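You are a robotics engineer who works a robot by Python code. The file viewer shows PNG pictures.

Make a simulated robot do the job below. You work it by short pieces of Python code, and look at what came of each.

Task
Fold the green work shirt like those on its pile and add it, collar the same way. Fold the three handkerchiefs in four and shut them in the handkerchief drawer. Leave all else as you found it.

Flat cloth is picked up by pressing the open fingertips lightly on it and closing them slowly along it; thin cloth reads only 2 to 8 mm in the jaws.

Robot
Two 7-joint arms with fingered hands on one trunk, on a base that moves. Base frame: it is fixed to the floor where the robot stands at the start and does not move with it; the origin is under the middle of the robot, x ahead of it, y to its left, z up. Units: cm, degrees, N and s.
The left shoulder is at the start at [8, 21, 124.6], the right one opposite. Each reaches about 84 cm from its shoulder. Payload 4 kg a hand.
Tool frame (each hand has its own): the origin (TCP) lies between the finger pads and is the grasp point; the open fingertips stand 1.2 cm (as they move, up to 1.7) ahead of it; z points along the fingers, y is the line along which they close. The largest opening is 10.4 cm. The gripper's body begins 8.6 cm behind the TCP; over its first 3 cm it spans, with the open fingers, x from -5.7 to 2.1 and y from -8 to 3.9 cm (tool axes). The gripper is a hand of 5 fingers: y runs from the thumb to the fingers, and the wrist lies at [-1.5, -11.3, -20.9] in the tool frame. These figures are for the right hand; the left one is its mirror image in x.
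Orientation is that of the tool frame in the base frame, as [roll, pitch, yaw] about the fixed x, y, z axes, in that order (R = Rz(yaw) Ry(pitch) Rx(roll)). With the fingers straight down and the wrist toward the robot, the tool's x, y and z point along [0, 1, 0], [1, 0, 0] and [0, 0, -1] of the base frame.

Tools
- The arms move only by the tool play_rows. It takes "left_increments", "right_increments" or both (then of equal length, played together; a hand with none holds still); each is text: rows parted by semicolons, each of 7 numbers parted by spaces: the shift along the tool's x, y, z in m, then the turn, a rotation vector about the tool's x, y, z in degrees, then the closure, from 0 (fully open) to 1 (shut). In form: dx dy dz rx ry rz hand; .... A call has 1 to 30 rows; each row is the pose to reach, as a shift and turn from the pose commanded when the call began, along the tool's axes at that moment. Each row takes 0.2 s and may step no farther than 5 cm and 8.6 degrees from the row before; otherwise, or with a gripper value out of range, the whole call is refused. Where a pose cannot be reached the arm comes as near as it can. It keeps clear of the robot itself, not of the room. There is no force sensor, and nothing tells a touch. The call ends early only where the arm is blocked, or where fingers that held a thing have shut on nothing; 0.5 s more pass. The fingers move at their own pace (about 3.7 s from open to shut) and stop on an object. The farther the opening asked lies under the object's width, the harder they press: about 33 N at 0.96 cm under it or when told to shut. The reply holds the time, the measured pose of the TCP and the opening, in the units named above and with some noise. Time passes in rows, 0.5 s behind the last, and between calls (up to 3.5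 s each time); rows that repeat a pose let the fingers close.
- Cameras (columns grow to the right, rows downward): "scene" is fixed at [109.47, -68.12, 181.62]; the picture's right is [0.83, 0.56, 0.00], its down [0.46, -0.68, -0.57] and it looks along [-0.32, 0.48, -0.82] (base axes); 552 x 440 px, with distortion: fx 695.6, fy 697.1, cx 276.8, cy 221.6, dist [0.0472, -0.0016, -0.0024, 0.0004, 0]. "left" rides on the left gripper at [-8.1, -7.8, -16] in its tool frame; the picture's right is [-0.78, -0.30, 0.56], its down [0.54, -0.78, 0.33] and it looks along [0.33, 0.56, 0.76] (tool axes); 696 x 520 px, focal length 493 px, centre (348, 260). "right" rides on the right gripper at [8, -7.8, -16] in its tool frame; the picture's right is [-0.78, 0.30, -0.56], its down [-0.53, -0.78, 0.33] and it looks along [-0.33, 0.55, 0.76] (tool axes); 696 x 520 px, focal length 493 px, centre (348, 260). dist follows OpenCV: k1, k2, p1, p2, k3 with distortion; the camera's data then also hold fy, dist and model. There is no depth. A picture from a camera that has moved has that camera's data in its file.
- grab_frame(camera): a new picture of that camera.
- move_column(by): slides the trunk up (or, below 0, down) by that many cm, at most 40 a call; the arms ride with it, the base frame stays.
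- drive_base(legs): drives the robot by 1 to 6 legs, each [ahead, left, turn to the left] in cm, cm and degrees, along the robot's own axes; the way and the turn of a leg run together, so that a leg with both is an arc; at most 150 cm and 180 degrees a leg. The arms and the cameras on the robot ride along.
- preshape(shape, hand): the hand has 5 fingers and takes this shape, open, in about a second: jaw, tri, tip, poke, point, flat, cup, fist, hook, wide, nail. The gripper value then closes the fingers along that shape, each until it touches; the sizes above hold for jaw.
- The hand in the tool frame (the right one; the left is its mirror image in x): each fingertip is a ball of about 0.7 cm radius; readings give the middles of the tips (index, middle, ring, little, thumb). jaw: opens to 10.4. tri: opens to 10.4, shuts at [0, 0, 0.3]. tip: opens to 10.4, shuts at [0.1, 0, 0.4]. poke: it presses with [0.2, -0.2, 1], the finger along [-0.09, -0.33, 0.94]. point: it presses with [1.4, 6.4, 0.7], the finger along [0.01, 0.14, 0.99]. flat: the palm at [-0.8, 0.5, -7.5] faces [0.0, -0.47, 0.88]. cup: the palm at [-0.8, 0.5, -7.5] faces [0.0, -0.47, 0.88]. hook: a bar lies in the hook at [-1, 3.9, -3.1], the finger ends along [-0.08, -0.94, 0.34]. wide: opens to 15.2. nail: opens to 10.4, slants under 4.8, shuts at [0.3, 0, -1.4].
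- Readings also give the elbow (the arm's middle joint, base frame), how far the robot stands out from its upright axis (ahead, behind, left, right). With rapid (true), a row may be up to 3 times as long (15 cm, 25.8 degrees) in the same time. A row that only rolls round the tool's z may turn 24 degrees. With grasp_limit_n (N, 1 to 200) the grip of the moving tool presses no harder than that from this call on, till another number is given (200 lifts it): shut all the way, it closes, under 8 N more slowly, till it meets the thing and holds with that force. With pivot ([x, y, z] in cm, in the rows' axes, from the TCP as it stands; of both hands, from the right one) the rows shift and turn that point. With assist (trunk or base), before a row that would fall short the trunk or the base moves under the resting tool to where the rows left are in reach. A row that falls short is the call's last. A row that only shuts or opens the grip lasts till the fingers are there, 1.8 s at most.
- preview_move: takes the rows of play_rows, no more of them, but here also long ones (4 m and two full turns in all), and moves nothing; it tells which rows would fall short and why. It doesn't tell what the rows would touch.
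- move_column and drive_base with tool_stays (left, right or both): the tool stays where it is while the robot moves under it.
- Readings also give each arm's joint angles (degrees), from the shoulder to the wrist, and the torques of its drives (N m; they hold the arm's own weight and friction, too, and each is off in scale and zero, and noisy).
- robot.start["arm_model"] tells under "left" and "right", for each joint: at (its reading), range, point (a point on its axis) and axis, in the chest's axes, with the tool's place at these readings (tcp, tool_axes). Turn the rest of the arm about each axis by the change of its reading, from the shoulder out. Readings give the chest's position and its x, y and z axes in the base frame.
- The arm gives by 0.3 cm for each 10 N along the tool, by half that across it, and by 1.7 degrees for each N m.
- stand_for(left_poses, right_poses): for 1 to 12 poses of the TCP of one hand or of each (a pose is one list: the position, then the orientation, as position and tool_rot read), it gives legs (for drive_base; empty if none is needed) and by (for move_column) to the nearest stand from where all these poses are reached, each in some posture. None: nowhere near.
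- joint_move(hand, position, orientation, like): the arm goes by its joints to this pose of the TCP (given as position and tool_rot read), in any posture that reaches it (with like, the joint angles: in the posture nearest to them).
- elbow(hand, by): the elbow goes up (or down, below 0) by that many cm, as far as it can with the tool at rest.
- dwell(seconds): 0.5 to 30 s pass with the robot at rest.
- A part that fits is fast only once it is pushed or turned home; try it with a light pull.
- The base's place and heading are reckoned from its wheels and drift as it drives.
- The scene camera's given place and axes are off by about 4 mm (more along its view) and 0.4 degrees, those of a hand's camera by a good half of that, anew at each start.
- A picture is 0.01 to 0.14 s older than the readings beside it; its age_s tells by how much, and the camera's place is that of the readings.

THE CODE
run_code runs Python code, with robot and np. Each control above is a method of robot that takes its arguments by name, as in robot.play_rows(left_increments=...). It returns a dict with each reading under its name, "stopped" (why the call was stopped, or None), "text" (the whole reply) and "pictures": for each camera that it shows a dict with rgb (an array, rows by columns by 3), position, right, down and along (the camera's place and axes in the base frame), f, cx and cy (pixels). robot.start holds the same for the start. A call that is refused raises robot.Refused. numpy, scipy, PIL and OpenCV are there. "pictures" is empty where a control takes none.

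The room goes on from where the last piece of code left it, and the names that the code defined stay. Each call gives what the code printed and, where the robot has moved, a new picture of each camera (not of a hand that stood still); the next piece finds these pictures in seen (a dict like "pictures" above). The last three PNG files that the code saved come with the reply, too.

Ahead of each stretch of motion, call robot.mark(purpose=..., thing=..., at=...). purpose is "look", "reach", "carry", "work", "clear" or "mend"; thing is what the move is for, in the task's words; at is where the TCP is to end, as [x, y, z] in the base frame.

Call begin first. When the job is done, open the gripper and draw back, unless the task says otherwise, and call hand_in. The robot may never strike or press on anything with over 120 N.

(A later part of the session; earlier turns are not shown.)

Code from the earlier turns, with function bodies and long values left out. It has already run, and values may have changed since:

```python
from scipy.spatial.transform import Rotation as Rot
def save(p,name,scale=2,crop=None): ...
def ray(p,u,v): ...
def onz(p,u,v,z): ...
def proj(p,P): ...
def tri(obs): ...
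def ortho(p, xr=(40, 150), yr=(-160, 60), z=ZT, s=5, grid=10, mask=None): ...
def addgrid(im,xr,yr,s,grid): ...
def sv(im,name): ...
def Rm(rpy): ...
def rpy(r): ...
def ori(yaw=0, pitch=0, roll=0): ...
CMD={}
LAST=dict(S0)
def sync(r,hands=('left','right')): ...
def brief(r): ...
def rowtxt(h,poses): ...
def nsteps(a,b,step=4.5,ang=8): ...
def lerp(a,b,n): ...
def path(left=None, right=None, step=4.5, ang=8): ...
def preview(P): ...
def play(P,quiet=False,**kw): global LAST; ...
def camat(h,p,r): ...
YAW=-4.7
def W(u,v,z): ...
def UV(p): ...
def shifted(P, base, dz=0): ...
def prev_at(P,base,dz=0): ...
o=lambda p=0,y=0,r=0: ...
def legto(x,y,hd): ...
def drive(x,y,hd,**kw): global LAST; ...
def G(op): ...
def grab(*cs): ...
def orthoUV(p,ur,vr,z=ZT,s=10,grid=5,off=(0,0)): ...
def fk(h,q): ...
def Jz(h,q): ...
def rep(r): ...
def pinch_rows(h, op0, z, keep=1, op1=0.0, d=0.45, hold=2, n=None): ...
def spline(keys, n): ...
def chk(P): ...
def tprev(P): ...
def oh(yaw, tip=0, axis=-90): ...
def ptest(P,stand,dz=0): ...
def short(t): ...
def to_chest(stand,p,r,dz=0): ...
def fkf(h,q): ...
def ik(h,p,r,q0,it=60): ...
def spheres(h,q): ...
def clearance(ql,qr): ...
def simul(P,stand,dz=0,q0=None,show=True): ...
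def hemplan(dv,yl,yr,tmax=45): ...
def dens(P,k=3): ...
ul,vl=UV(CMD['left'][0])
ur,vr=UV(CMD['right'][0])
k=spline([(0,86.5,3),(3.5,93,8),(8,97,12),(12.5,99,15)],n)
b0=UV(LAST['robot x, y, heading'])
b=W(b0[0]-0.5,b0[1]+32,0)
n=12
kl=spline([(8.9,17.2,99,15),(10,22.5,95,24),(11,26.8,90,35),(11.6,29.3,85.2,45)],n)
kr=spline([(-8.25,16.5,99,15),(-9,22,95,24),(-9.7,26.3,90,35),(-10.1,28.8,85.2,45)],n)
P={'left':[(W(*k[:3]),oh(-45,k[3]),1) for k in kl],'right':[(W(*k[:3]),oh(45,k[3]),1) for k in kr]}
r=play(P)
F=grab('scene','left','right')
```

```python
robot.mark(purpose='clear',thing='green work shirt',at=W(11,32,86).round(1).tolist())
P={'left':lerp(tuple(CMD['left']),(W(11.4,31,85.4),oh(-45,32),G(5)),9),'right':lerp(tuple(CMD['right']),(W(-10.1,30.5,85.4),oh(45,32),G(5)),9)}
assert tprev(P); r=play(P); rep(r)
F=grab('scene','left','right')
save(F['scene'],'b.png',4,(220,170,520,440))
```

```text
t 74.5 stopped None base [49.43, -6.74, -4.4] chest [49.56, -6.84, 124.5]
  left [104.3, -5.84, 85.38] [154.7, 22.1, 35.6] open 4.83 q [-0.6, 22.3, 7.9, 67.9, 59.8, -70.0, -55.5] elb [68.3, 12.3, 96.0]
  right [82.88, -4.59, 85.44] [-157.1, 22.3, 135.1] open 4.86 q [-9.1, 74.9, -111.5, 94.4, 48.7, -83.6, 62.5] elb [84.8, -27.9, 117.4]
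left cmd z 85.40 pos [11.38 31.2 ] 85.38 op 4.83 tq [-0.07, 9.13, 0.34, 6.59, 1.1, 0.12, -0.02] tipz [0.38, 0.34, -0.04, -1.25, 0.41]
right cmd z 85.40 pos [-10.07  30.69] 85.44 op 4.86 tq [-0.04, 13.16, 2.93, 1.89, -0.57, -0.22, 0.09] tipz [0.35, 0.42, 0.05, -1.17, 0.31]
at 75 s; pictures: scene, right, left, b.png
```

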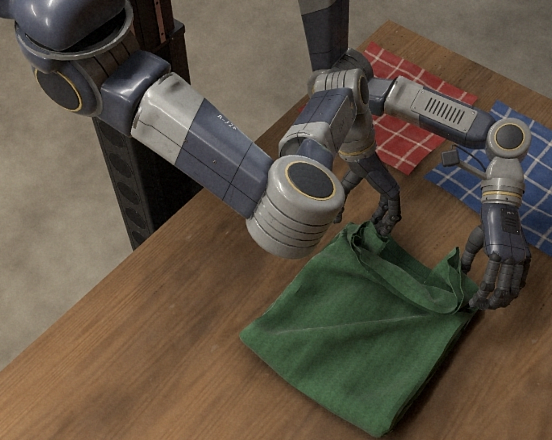

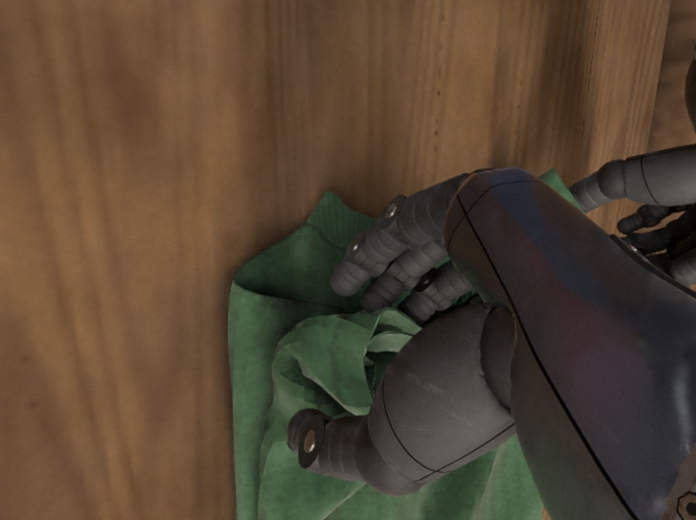

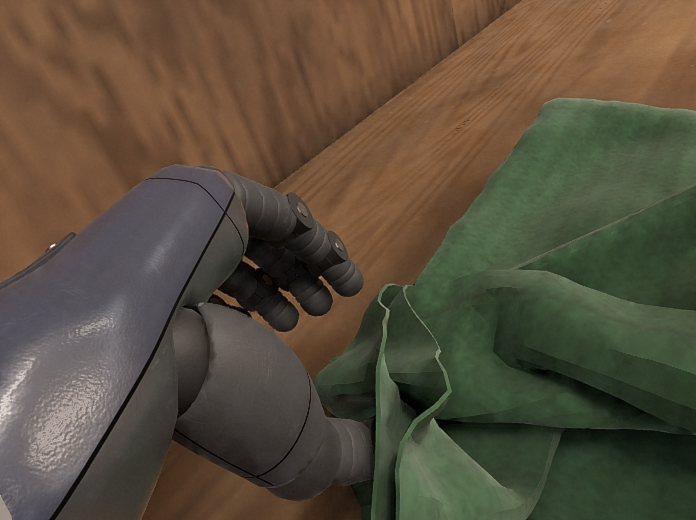

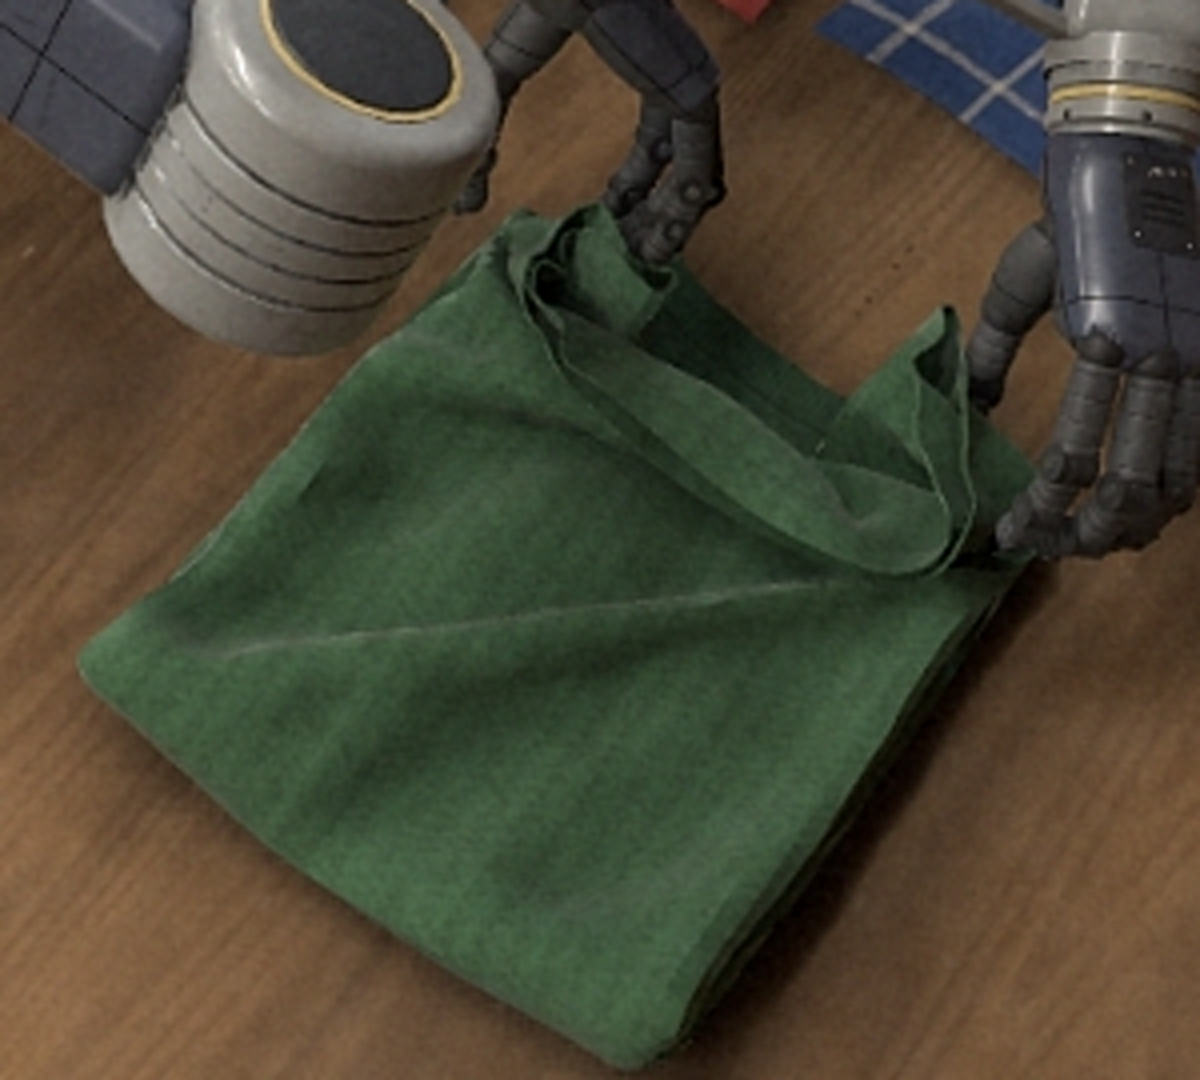

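```python
P=path(left=[(W(11.6,34.5,87),oh(-45,24),G(5)),(W(11.6,33,95),oh(-50,5),G(5))],right=[(W(-10.3,34,87),oh(45,24),G(5)),(W(-10.6,32.5,95),oh(35,5),G(5))],step=3)
assert tprev(P); r=play(P)
F=grab('scene','left','right')
sv(np.hstack([orthoUV(F['scene'],(-25,25),(-10,42),z=82,s=12),orthoUV(F['right'],(-25,25),(-10,42),z=82,s=12)]),'a.png')
save(F['scene'],'b.png',4,(220,170,520,440))
def oo(yaw,pitch,roll): return ori(YAW+yaw,pitch,roll)
def pick(v=4.3,rl=10):
    ks=[(v+10,95,-50,-15),(v,90,-90,-30),(v,82,-90,-30),(v+3,98,-90,-10)]
    return {'left':[(W(11.2,a,z),oo(y,p,-rl),.6) for a,z,y,p in ks],'right':[(W(-10.7,a,z),oo(y,p,rl),.6) for a,z,y,p in ks]}
for st in [(-43,25.5,0.3),(-46,15,0),(-46,5,0),(-48,20,-25)]:
    P=pick(); print(st,[(round(float(e),1),float(c[0]),c[1],c[2]) for e,c in simul(P,st,show=False)]); print('   ',short(ptest(dens(P,6),st)))
print(UV(LAST['robot x, y, heading']))
```

```text
t 77.5 stopped None base [49.43, -6.74, -4.4] chest [49.57, -6.86, 124.45]
  left [104.62, -3.85, 94.97] [174.9, 3.6, 35.2] open 4.86 q [-1.0, 34.1, -2.4, 84.9, 32.8, -89.1, -37.3] elb [73.9, 12.1, 98.5]
  right [82.42, -2.53, 94.97] [-178.2, 4.1, 120.4] open 4.89 q [5.9, 78.4, -102.7, 116.8, 38.1, -81.8, 81.4] elb [84.2, -35.6, 118.9]
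(-43, 25.5, 0.3) [(0.0, 6.4, 'fore', 'cam'), (36.0, 15.0, 'cam', 'cam'), (39.8, 17.7, 'cam', 'cam'), (8.1, 6.3, 'fore', 'cam')]
    [('left hand', 'row 4, 5, 6, 7, 8, 9, 10, 11, 12, 13, 14, 15, 16, 17, 18, 19', 'joint 4 at its end (1 is at the shoulder)', 'short by 0.5 cm and 2.0')]
(-46, 15, 0) [(0.0, 3.2, 'fore', 'cam'), (25.8, 10.6, 'cam', 'cam'), (31.1, 13.7, 'cam', 'cam'), (11.8, 1.0, 'fore', 'cam')]
    [('left hand', 'row 6, 7, 8, 9, 10, 11, 12, 13, 14, 15, 16, 17', 'joint 4 at its end (1 is at the shoulder)', 'short by 2.0 cm and 8.0')]
(-46, 5, 0) [(0.0, 0.6, 'fore', 'cam'), (3.4, 4.3, 'fore', 'cam'), (16.4, 7.9, 'upper', 'fore'), (13.2, -1.1, 'fore', 'cam')]
    [('left hand', 'row 8, 9, 10, 11, 12, 13, 14', 'joint 4 at its end (1 is at the shoulder)', 'short by 0.7 cm and 0.0')]
(-48, 20, -25) [(0.0, 4.1, 'fore', 'cam'), (0.0, 7.1, 'fore', 'cam'), (11.7, 8.8, 'cam', 'cam'), (0.0, 5.9, 'fore', 'cam')]
    [('left hand', 'row 11, 12, 13', 'joint 4 at its end (1 is at the shoulder)', 'short by 1.4 cm and 0.0')]
[-43.23  25.8 ]
at 78 s; pictures: scene, right, left, a.png, b.png
```

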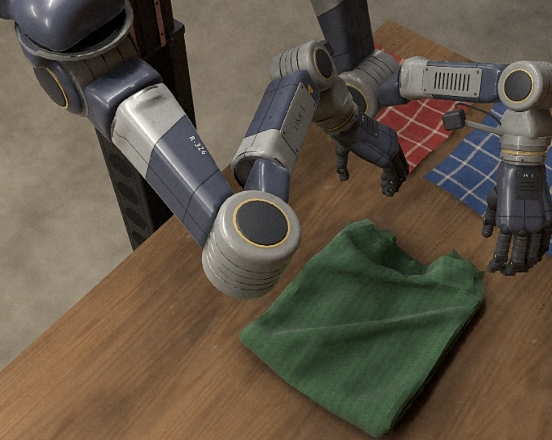

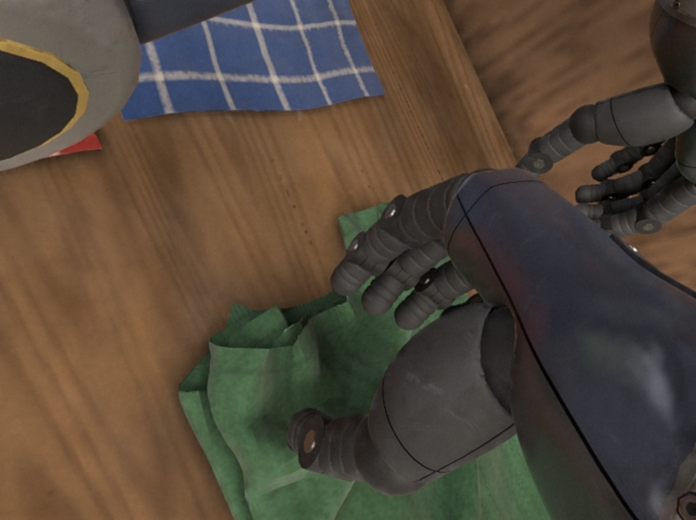

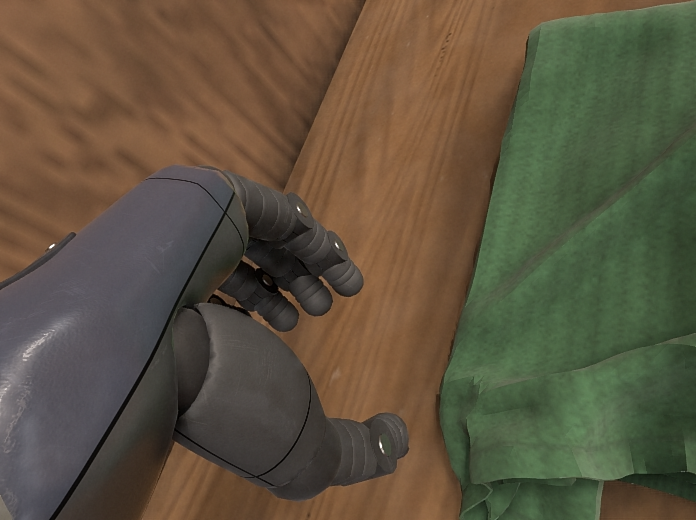

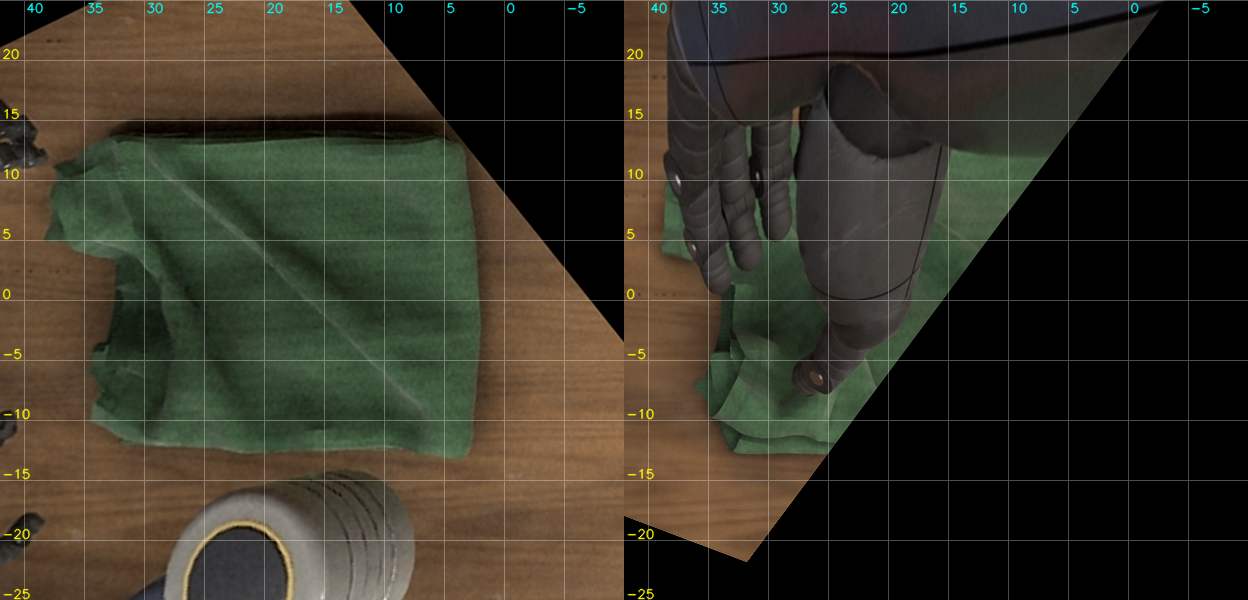

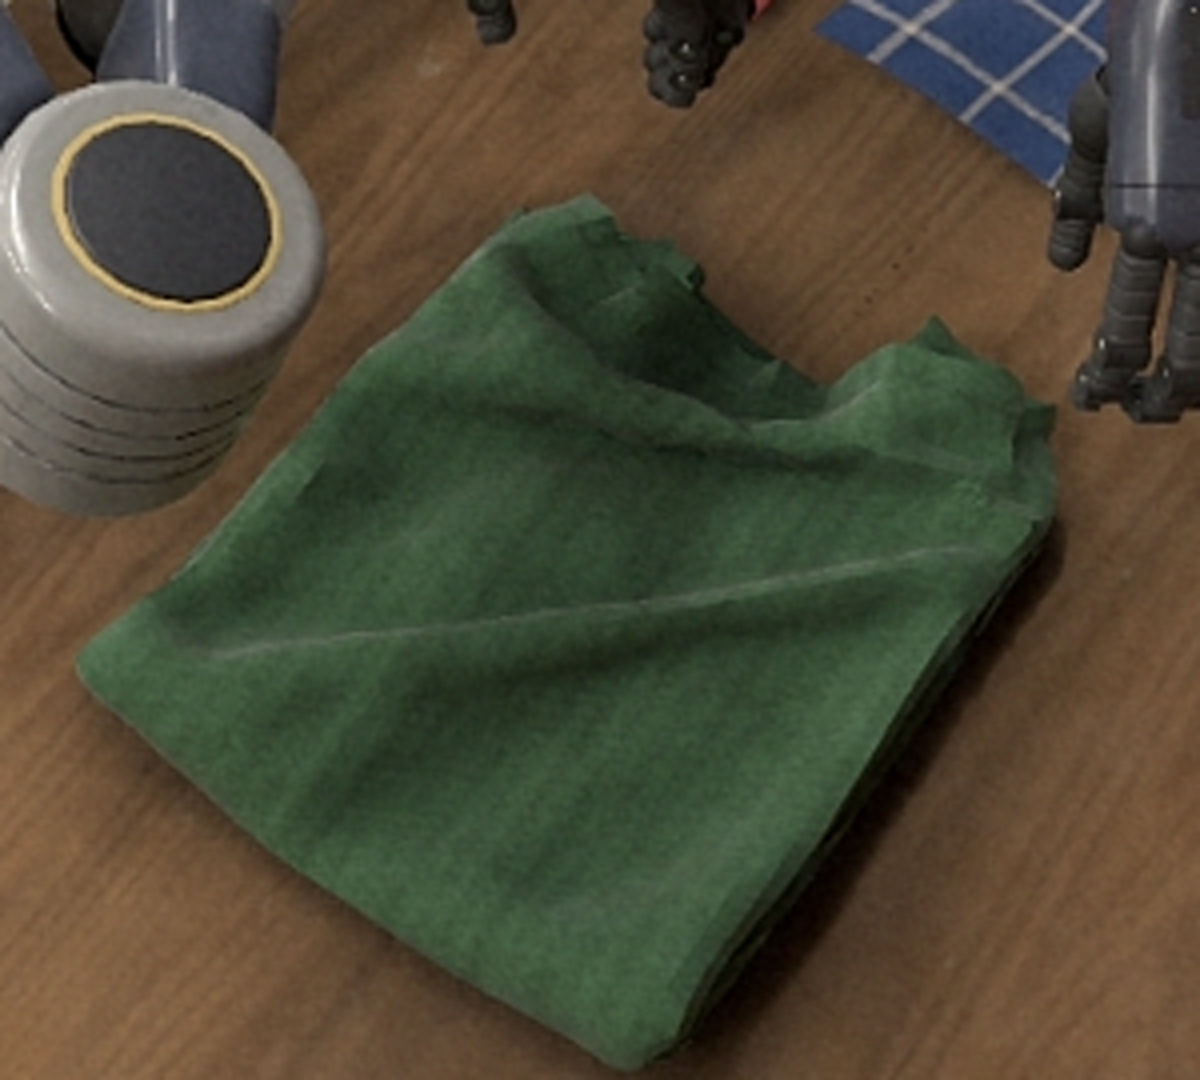

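```python
def pick(v=4.0,rl=5,rr=10,yl=-90,yr=-85,p=-30):
    ks=[(v,90,p),(v,82,p),(v+3,98,-10)]
    out={'left':[(W(10.7,a,z),oo(yl,q,rl*-1),.6) for a,z,q in ks],'right':[(W(-10.2,a,z),oo(yr,q,rr),.6) for a,z,q in ks]}
    return out
# sign check of roll: wrist offsets
for h,s in (('left',-1),('right',1)):
    p,rr_,_=pick()[h][1]; print(h,UV(p+rr_.apply([-1.5*s,-11.3,-20.9])),UV(p+rr_.apply([8*s,-7.8,-16])))
for st in [(-46,12,-20),(-46,12,-30),(-46,18,-30),(-46,18,-40),(-46,24,-40),(-46,24,-50)]:
    P=pick(); print(st,[(round(float(e),1),float(c[0]),c[1],c[2]) for e,c in simul(P,st,show=False)]); print('   ',short(ptest(dens(P,10),st)))
```

```text
left [14.26  3.34] [4.28 2.75]
right [-15.72   2.85] [-5.31  3.18]
(-46, 12, -20) [(0.0, 4.5, 'cam', 'cam'), (0.0, 4.5, 'cam', 'cam'), (0.6, 4.3, 'fore', 'cam')]
    OK
(-46, 12, -30) [(0.0, 4.5, 'cam', 'cam'), (0.0, 4.0, 'fore', 'cam'), (0.0, 3.9, 'upper', 'fore')]
    OK
(-46, 18, -30) [(0.0, 4.5, 'cam', 'cam'), (0.0, 4.5, 'cam', 'cam'), (0.0, 4.8, 'cam', 'cam')]
    OK
(-46, 18, -40) [(0.0, 4.5, 'cam', 'cam'), (0.0, 4.5, 'cam', 'cam'), (0.0, 4.8, 'cam', 'cam')]
    OK
(-46, 24, -40) [(0.0, 4.5, 'cam', 'cam'), (0.0, 4.5, 'cam', 'cam'), (0.0, 4.8, 'cam', 'cam')]
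    OK
(-46, 24, -50) [(0.0, 4.5, 'cam', 'cam'), (0.0, 4.5, 'cam', 'cam'), (0.0, 4.8, 'cam', 'cam')]
    OK
at 78 s; pictures: scene
```

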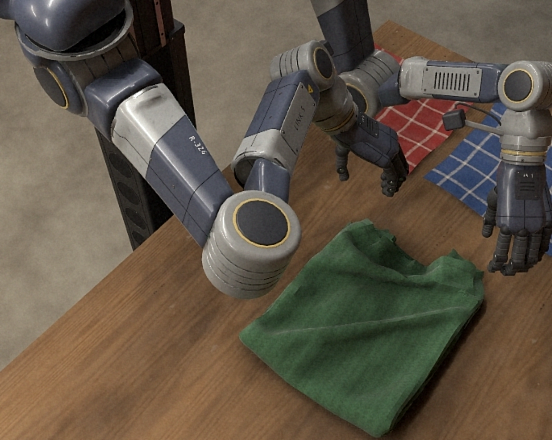

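```python
def pair(cu,cv,z,head,pitch,half=10.45,rl=5,rr=10,g=1,yr=5):
    a=np.radians(head); l=np.array([-np.sin(a),np.cos(a)])
    return (W(cu+half*l[0],cv+half*l[1],z),oo(head,pitch,-rl),g),(W(cu-half*l[0],cv-half*l[1],z),oo(head+yr,pitch,rr),g)
def pairs(ks,**kw):
    pp=[pair(*k,**kw) for k in ks]; return {'left':[p[0] for p in pp],'right':[p[1] for p in pp]}
ST2=(-46,20,-35)
ks=[(0.25,4,90,-90,-30),(0.25,4,82,-90,-30),(0.25,6,92,-90,-20),(0,6,103,-85,-8),(-1,0,113,-68,6),(-1.5,-8,119,-48,15),(-2,-11,119,-35,20)]
P=pairs(ks); simul(P,ST2); print(short(ptest(dens(P,4),ST2)))
PC=np.array([-18.3,-59.]); pa=np.array([np.cos(np.radians(9)),np.sin(np.radians(9))])
def pile(s,z,pitch,lat=0): c=PC+s*pa+lat*np.array([-pa[1],pa[0]]); return (c[0],c[1],z,9,pitch)
ST3=(*(PC-56*pa),9); print(ST3)
P=pairs([pile(0,119,20),pile(14,119,20),pile(10,112,22),pile(0,102,30),pile(-10,92,42),pile(-14,85.5,55),pile(-20,85.5,55)]); simul(P,ST3); print(short(ptest(dens(P,4),ST3)))
```

```text
0 {'left': (np.float64(0.0), [5, 52, -12, 53, 19, -103, -48], [30.0, 24.0, -20.0]), 'right': (np.float64(0.0), [8, 57, -84, 95, 45, -95, 132], [32.0, -26.0, -17.0])} (np.float64(4.5), 'cam', 'cam')
1 {'left': (np.float64(0.0), [5, 48, -13, 44, 18, -91, -51], [29.0, 23.0, -22.0]), 'right': (np.float64(0.0), [9, 50, -91, 87, 38, -84, 131], [30.0, -26.0, -19.0])} (np.float64(4.5), 'cam', 'cam')
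2 {'left': (np.float64(0.0), [10, 46, -8, 65, 24, -106, -51], [28.0, 25.0, -22.0]), 'right': (np.float64(0.0), [-4, 60, -82, 94, 42, -106, 141], [34.0, -21.0, -15.0])} (np.float64(4.7), 'cam', 'cam')
3 {'left': (np.float64(0.0), [19, 52, -11, 79, 39, -113, -39], [29.0, 29.0, -20.0]), 'right': (np.float64(0.0), [-9, 87, -87, 96, 64, -113, 148], [38.0, -18.0, -1.0])} (np.float64(4.8), 'cam', 'cam')
4 {'left': (np.float64(0.0), [14, 55, -4, 95, 38, -112, -16], [30.0, 27.0, -19.0]), 'right': (np.float64(0.0), [6, 103, -83, 108, 65, -112, 126], [37.0, -26.0, 7.0])} (np.float64(4.7), 'cam', 'cam')
5 {'left': (np.float64(0.0), [5, 58, -10, 105, 19, -109, 9], [32.0, 24.0, -17.0]), 'right': (np.float64(0.0), [36, 105, -73, 113, 59, -89, 91], [30.0, -39.0, 7.0])} (np.float64(4.4), 'cam', 'cam')
6 {'left': (np.float64(0.0), [0, 55, -18, 111, 2, -109, 23], [31.0, 22.0, -19.0]), 'right': (np.float64(0.0), [48, 98, -73, 112, 56, -70, 71], [26.0, -44.0, 4.0])} (np.float64(4.2), 'cam', 'cam')
OK
(np.float64(-73.61054707332771), np.float64(-67.76033004225293), 9)
0 {'left': (np.float64(0.0), [-10, 55, -6, 107, -6, -105, 14], [31.0, 17.0, -19.0]), 'right': (np.float64(0.0), [45, 95, -72, 107, 54, -70, 68], [28.0, -43.0, 2.0])} (np.float64(4.2), 'cam', 'cam')
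1 {'left': (np.float64(0.0), [-8, 66, -4, 73, -3, -83, 12], [34.0, 18.0, -14.0]), 'right': (np.float64(0.0), [30, 94, -76, 73, 58, -57, 50], [33.0, -38.0, 2.0])} (np.float64(4.2), 'cam', 'cam')
2 {'left': (np.float64(0.0), [-8, 49, -5, 88, -5, -79, 14], [29.0, 18.0, -21.0]), 'right': (np.float64(0.0), [37, 86, -82, 88, 43, -54, 63], [31.0, -40.0, -2.0])} (np.float64(4.1), 'cam', 'cam')
3 {'left': (np.float64(0.0), [-9, 15, -8, 112, -15, -61, 21], [13.0, 20.0, -30.0]), 'right': (np.float64(0.0), [51, 65, -98, 112, 2, -58, 83], [24.0, -43.0, -13.0])} (np.float64(3.7), 'cam', 'cam')
4 {'left': (np.float64(0.0), [-1, -22, -19, 112, -63, -21, 63], [-5.0, 22.0, -27.0]), 'right': (np.float64(0.0), [77, 44, -139, 112, -57, -56, 107], [12.0, -42.0, -21.0])} (np.float64(2.9), 'cam', 'cam')
5 {'left': (np.float64(0.0), [-22, -26, -9, 92, -130, -41, 137], [-6.0, 27.0, -26.0]), 'right': (np.float64(9.8), [68, 41, -145, 93, -80, -81, 135], [14.0, -41.0, -22.0])} (np.float64(5.1), 'cam', 'cam')
6 {'left': (np.float64(0.0), [-23, -35, -14, 94, -132, -49, 138], [-9.0, 29.0, -23.0]), 'right': (np.float64(35.6), [86, 47, -145, 104, -94, -100, 132], [8.0, -44.0, -19.0])} (np.float64(17.2), 'cam', 'fore')
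OK
at 78 s; pictures: scene
```

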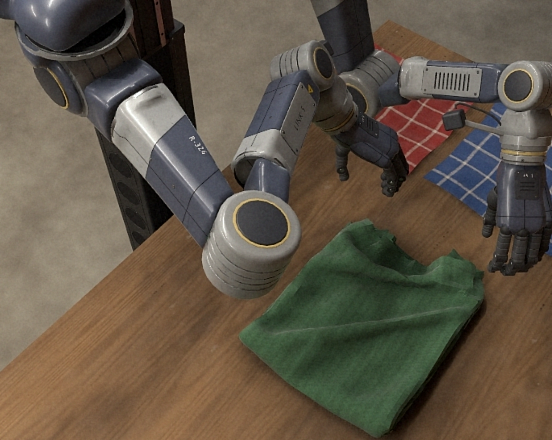

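```python
robot.mark(purpose='reach',thing='folded green work shirt, its folded edge',at=W(10.7,4,82.5).round(1).tolist())
def goto(st,**kw):
    b=W(st[0],st[1],0); return drive(b[0],b[1],YAW+st[2],**kw)
r=goto(ST2)
Q=pairs([(0.25,4,89,-90,-30)],g=G(5))
P=path(**Q,step=4)
chk(P)
if tprev(P):
    r=play(P)
F=grab('scene','left','right')
sv(np.hstack([orthoUV(F[c],(-22,22),(-8,25),z=82,s=14) for c in ('scene','left','right')]),'a.png')
```

```text
t 80.0 stopped None base [46.31, -12.29, -39.5] chest [46.26, -12.7, 124.46]
  left [93.08, -41.9, 94.98] [174.8, 3.3, 0.1] open 4.86 q [-1.0, 34.0, -2.5, 85.1, 32.6, -88.9, -37.4] elb [77.1, -11.2, 98.5]
  right [75.64, -28.08, 94.94] [-178.2, 4.1, 85.3] open 4.89 q [6.0, 78.4, -102.8, 116.8, 38.1, -81.7, 81.3] elb [58.1, -56.2, 118.9]
left max step 1.14 max turn 2.99 min z 89.0
right max step 0.69 max turn 7.35 min z 89.0
t 83.4 stopped None base [46.3, -12.3, -39.5] chest [46.35, -12.7, 124.42]
  left [101.42, -32.86, 89.0] [-150.0, 5.0, -4.6] open 4.86 q [5.8, 51.1, -12.6, 52.8, 18.8, -102.1, -48.3] elb [84.2, -13.3, 104.1]
  right [80.71, -31.08, 89.03] [-150.0, -10.0, 0.4] open 4.89 q [6.9, 56.0, -83.9, 93.9, 44.0, -94.5, 132.3] elb [54.4, -53.1, 107.5]
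at 83 s; pictures: scene, right, left, a.png
```

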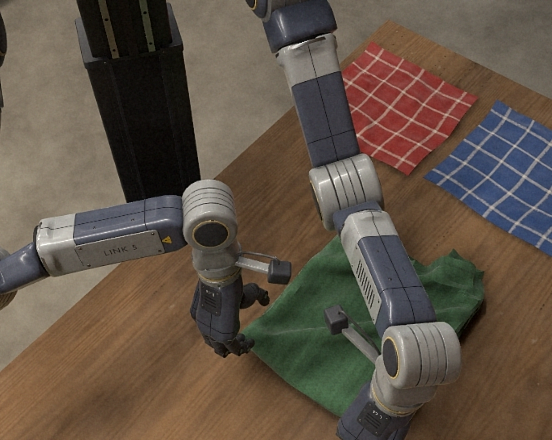

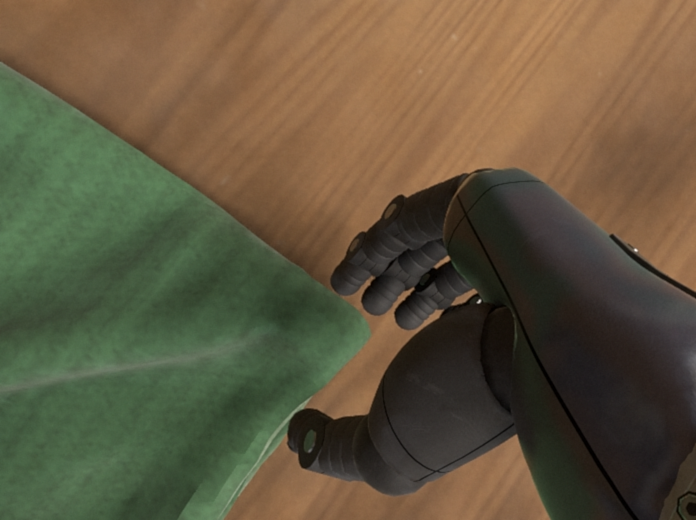

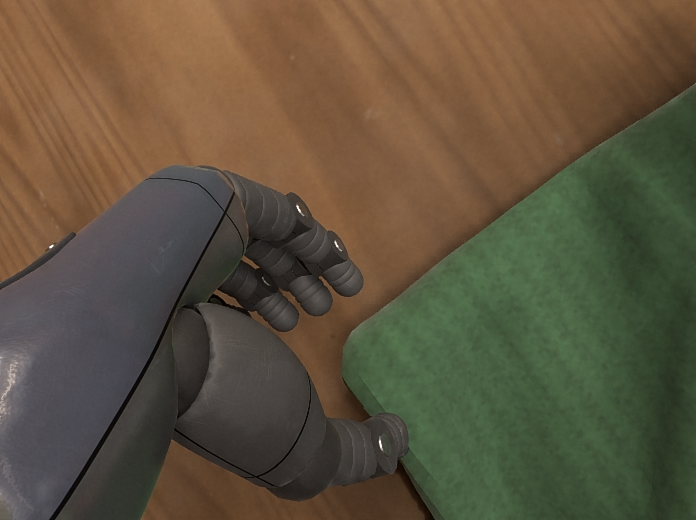

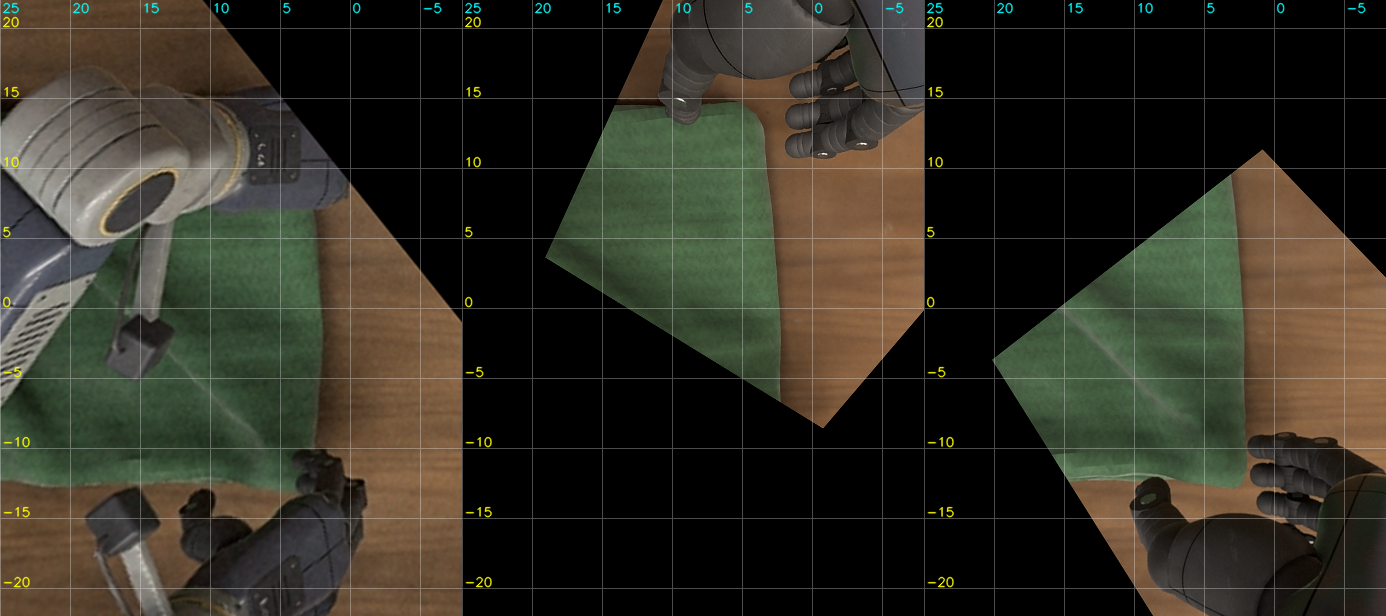

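```python
ZT=80.05
def edgegrip(h,u,vth,op,press=.2,hth=1.0):
    roll=-5 if h=='left' else 10; head=-90 if h=='left' else -85
    sep=max(op,0.8)+1.5; p=-min(28,np.degrees(np.arcsin(min(1,hth/sep))))
    r=oo(head,p,roll); s=1 if h=='right' else -1
    mid=r.apply([-1.1*s,sep/2,.4]); th=r.apply([0,-sep/2,.25])
    pos=W(u,vth,0)-th; pos[2]=ZT+.7-mid[2]-press
    return (pos,r,G(op))
EG={'left':(11.2,6.7),'right':(-9.7,5.5)}
Q={}
for h in EG:
    p,r_,g=edgegrip(h,*EG[h],5.0); Q[h]=[(p+[0,0,2.2],r_,g),(p,r_,g)]
P=path(**Q,step=1.5,ang=6); assert tprev(P); r=play(P,quiet=True); rep(r)
D=grab('left','right'); sv(np.hstack([D['left']['rgb'],D['right']['rgb']]),'a.png')
ops=np.linspace(5,0,12)[1:].tolist()+[0,0]
P={h:[edgegrip(h,*EG[h],op) for op in ops] for h in EG}
chk(P); assert tprev(P); r=play(P,quiet=True); rep(r)
```

```text
left cmd z 81.54 pos [11.27  3.49] 81.72 op 4.98 tq [-0.17, 9.67, 0.54, 5.14, 0.3, 0.0, -0.01] tipz [0.42, 0.26, -0.04, -1.25, 0.32]
right cmd z 81.62 pos [-9.24  2.34] 81.81 op 4.89 tq [-0.12, 11.17, 1.86, 2.59, -0.09, -0.19, -0.06] tipz [0.35, 0.39, 0.05, -1.17, 0.31]
left max step 0.23 max turn 4.09 min z 81.5
right max step 0.23 max turn 4.09 min z 81.59
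left cmd z 81.50 pos [11.25  5.55] 81.71 op 0.75 tq [0.35, 10.61, 0.77, 4.74, -0.08, -0.06, -0.01] tipz [0.4, 0.31, 0.04, -1.12, 0.0]
right cmd z 81.59 pos [-9.44  4.43] 81.78 op 0.84 tq [-0.33, 10.56, 2.05, 3.68, -0.08, 0.13, 0.0] tipz [0.54, 0.31, -0.02, -1.2, 0.07]
at 89 s; pictures: scene, right, left, a.png
```

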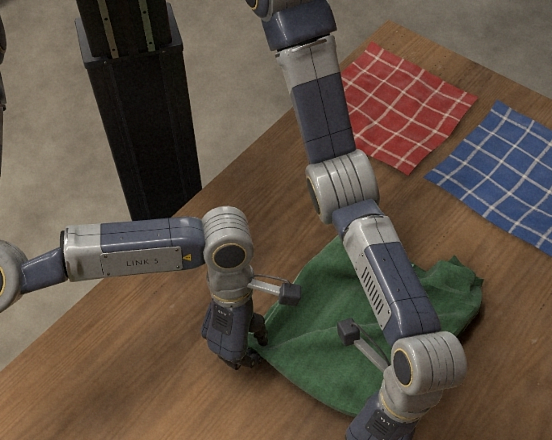

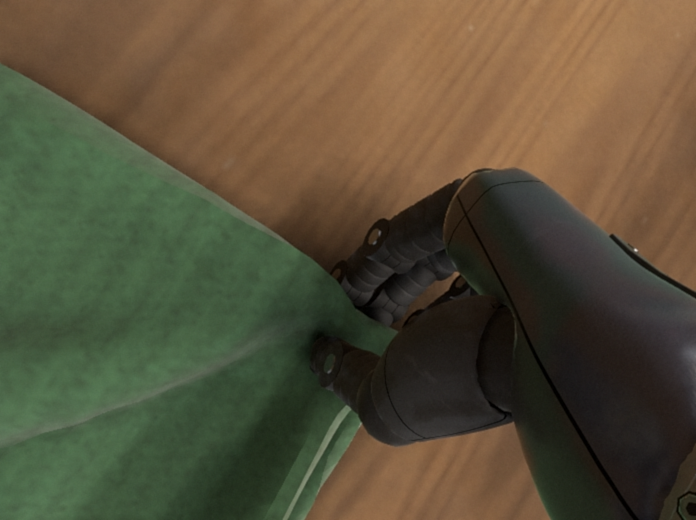

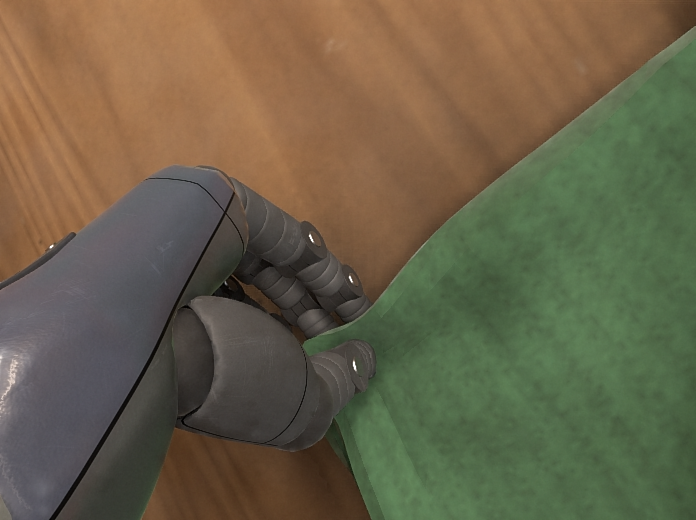

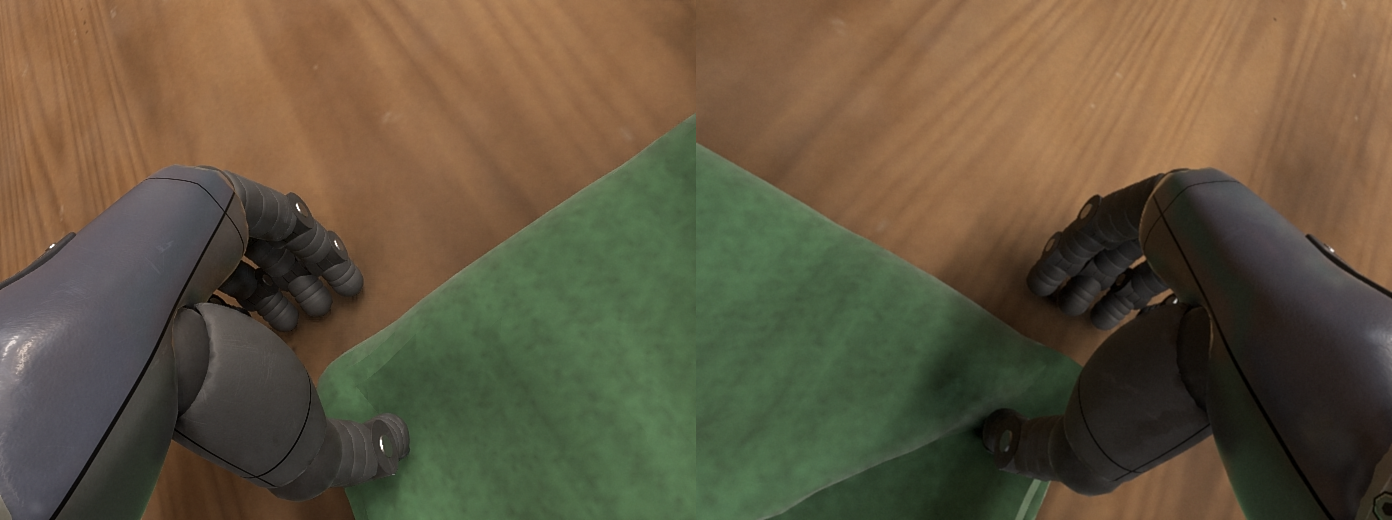

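```python
robot.mark(purpose='carry',thing='folded green work shirt, to its pile',at=W(*pile(-15,85.5,55)[:3]).round(1).tolist())
HALF=10.35
k=spline([(0.9,5,81.6,-87,-28),(0.9,5.5,86,-87,-25),(0.8,7,92,-87,-20),(0.5,8,98,-86,-13)],11)
P=pairs([tuple(x) for x in k],half=HALF,yr=4)
# blend from the present hand turns
for h in P:
    d=CMD[h][1]*pairs([(0.9,5,81.6,-87,-28)],half=HALF,yr=4)[h][0][1].inv(); dp=CMD[h][0]-pairs([(0.9,5,81.6,-87,-28)],half=HALF,yr=4)[h][0][0]
    print(h,np.degrees(d.magnitude()).round(1),dp.round(2))
    n=len(P[h]); P[h]=[(p+dp*(1-(i+1)/n),Rot.from_rotvec(d.as_rotvec()*(1-(i+1)/n))*r_,g) for i,(p,r_,g) in enumerate(P[h])]
chk(P); assert tprev(P); r=play(P); rep(r)
```

```text
left 3.6 [-0.06  0.02 -0.1 ]
right 3.2 [-0.12 -0.08 -0.01]
left max step 1.77 max turn 1.96 min z 82.6
right max step 1.76 max turn 1.79 min z 82.68
t 92.2 stopped None base [46.3, -12.3, -39.5] chest [46.39, -12.65, 124.39]
  left [101.99, -28.13, 97.96] [-166.9, 4.9, -0.9] open 0.54 q [14.1, 47.3, -2.9, 76.4, 28.0, -113.8, -48.7] elb [84.29, -10.2, 102.6]
  right [81.31, -27.86, 98.02] [-167.1, -9.9, 3.3] open 0.72 q [-11.6, 75.6, -84.3, 92.7, 54.1, -111.7, 146.8] elb [63.5, -49.1, 116.7]
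left cmd z 98.00 pos [10.91  8.79] 97.96 op 0.54 tq [-0.01, 12.61, 0.96, 5.26, 0.42, 0.28, 0.01] tipz [0.51, 0.45, 0.04, -1.21, -0.04]
right cmd z 98.00 pos [-9.73  7.37] 98.02 op 0.72 tq [0.09, 15.2, 3.2, 1.71, -0.41, -0.45, 0.06] tipz [0.52, 0.41, 0.14, -1.24, 0.13]
at 92 s; pictures: scene, right, left
```

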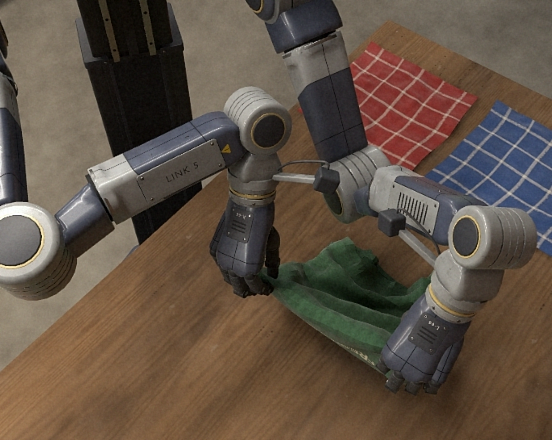

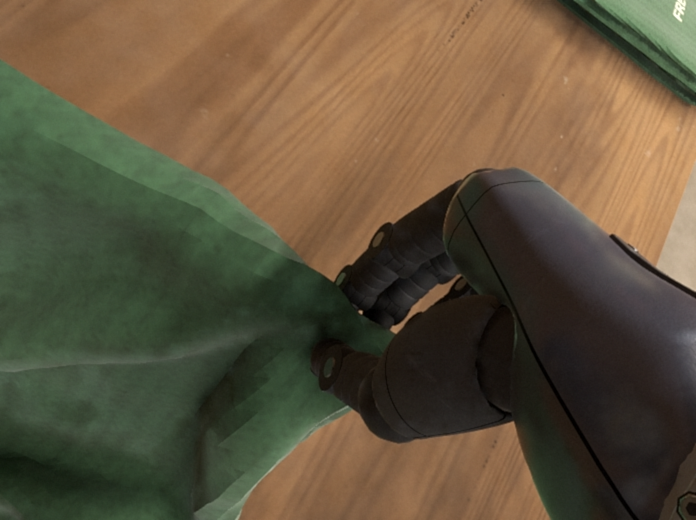

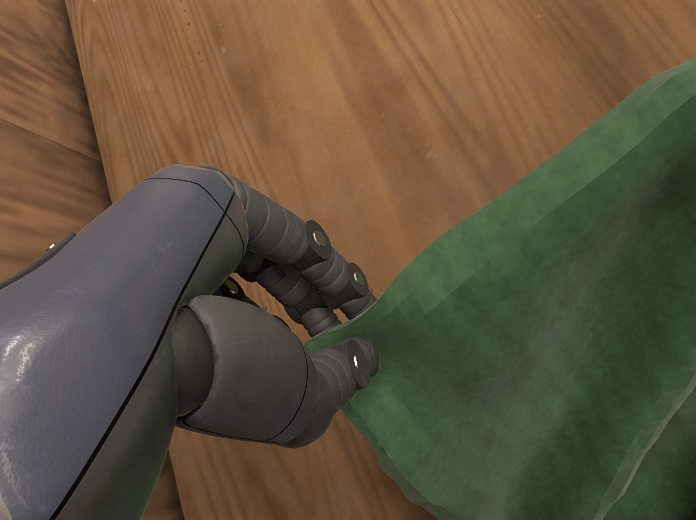

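```python
HALF=10.55
k=spline([(0.5,8,98,-86,-13),(0.2,6.5,106,-82,-3),(-0.7,1,114,-68,8),(-1.5,-6,118.5,-50,15),(-2,-11,119.5,-35,20)],20)
P=pairs([tuple(x) for x in k],half=HALF,yr=4)
chk(P); assert tprev(P); r=play(P); rep(r)
```

```text
left max step 1.79 max turn 4.13 min z 99.56
right max step 2.42 max turn 3.72 min z 99.56
t 97.5 stopped None base [46.3, -12.3, -39.5] chest [46.28, -12.76, 124.45]
  left [94.3, -38.61, 119.5] [160.1, 4.8, 50.4] open 0.42 q [12.1, 61.7, -31.4, 111.1, 14.6, -108.4, 34.3] elb [88.8, -12.3, 108.7]
  right [80.88, -54.81, 119.57] [159.8, -9.9, 54.3] open 0.66 q [45.9, 97.9, -70.9, 112.0, 55.4, -73.3, 71.9] elb [39.3, -63.6, 127.9]
left cmd z 119.50 pos [ 4.1  -2.28] 119.5 op 0.42 tq [0.49, 11.51, 3.01, 2.2, -0.7, 0.88, -0.01] tipz [0.49, 0.55, 0.04, -1.2, 0.01]
right cmd z 119.50 pos [ -7.95 -19.53] 119.57 op 0.66 tq [0.17, 13.15, 3.46, -2.14, -1.21, 0.38, 0.04] tipz [0.52, 0.41, 0.14, -1.24, 0.08]
at 98 s; pictures: scene, right, left
```

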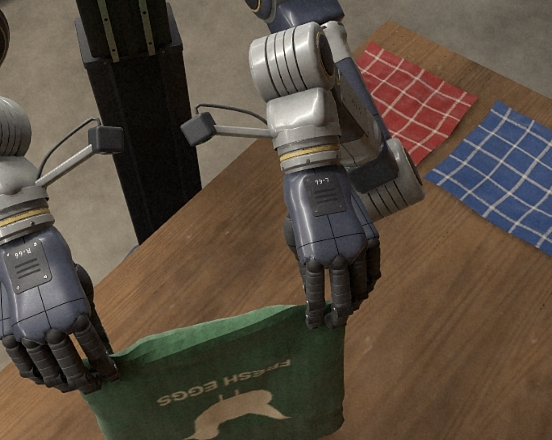

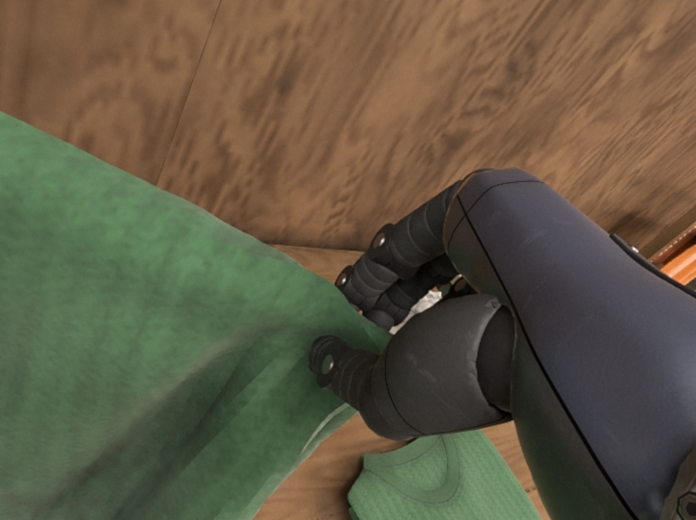

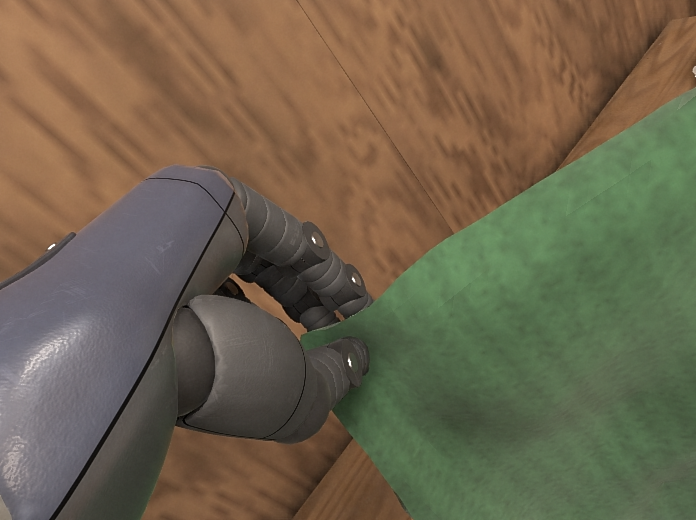

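```python
r=goto(ST3); rep(r)
print(UV(r['robot x, y, heading']))
F=grab('left','right')
sv(np.hstack([orthoUV(F[c],(-45,40),(-95,-30),z=80.05,s=9) for c in ('left','right')]),'a.png')
```

```text
t 106.4 stopped None base [9.28, -98.46, 3.1] chest [9.26, -98.6, 124.45]
  left [62.08, -84.99, 119.49] [160.1, 4.9, 93.1] open 0.42 q [12.1, 61.7, -31.4, 111.1, 14.5, -108.4, 34.3] elb [40.1, -69.5, 108.7]
  right [63.17, -106.01, 119.51] [159.8, -9.8, 97.0] open 0.63 q [46.0, 97.8, -70.9, 112.2, 55.3, -73.3, 72.0] elb [38.6, -140.8, 127.9]
left cmd z 119.49 pos [-24.21 -51.15] 119.49 op 0.42 tq [0.01, 11.71, 2.75, 1.8, -0.84, 0.84, 0.04] tipz [0.44, 0.64, 0.04, -1.2, -0.02]
right cmd z 119.51 pos [-21.4  -72.01] 119.51 op 0.63 tq [0.85, 12.2, 3.65, -1.76, -1.2, 0.34, -0.01] tipz [0.54, 0.41, 0.14, -1.24, 0.12]
[-75.73 -68.9 ]
at 107 s; pictures: scene, right, left, a.png
```

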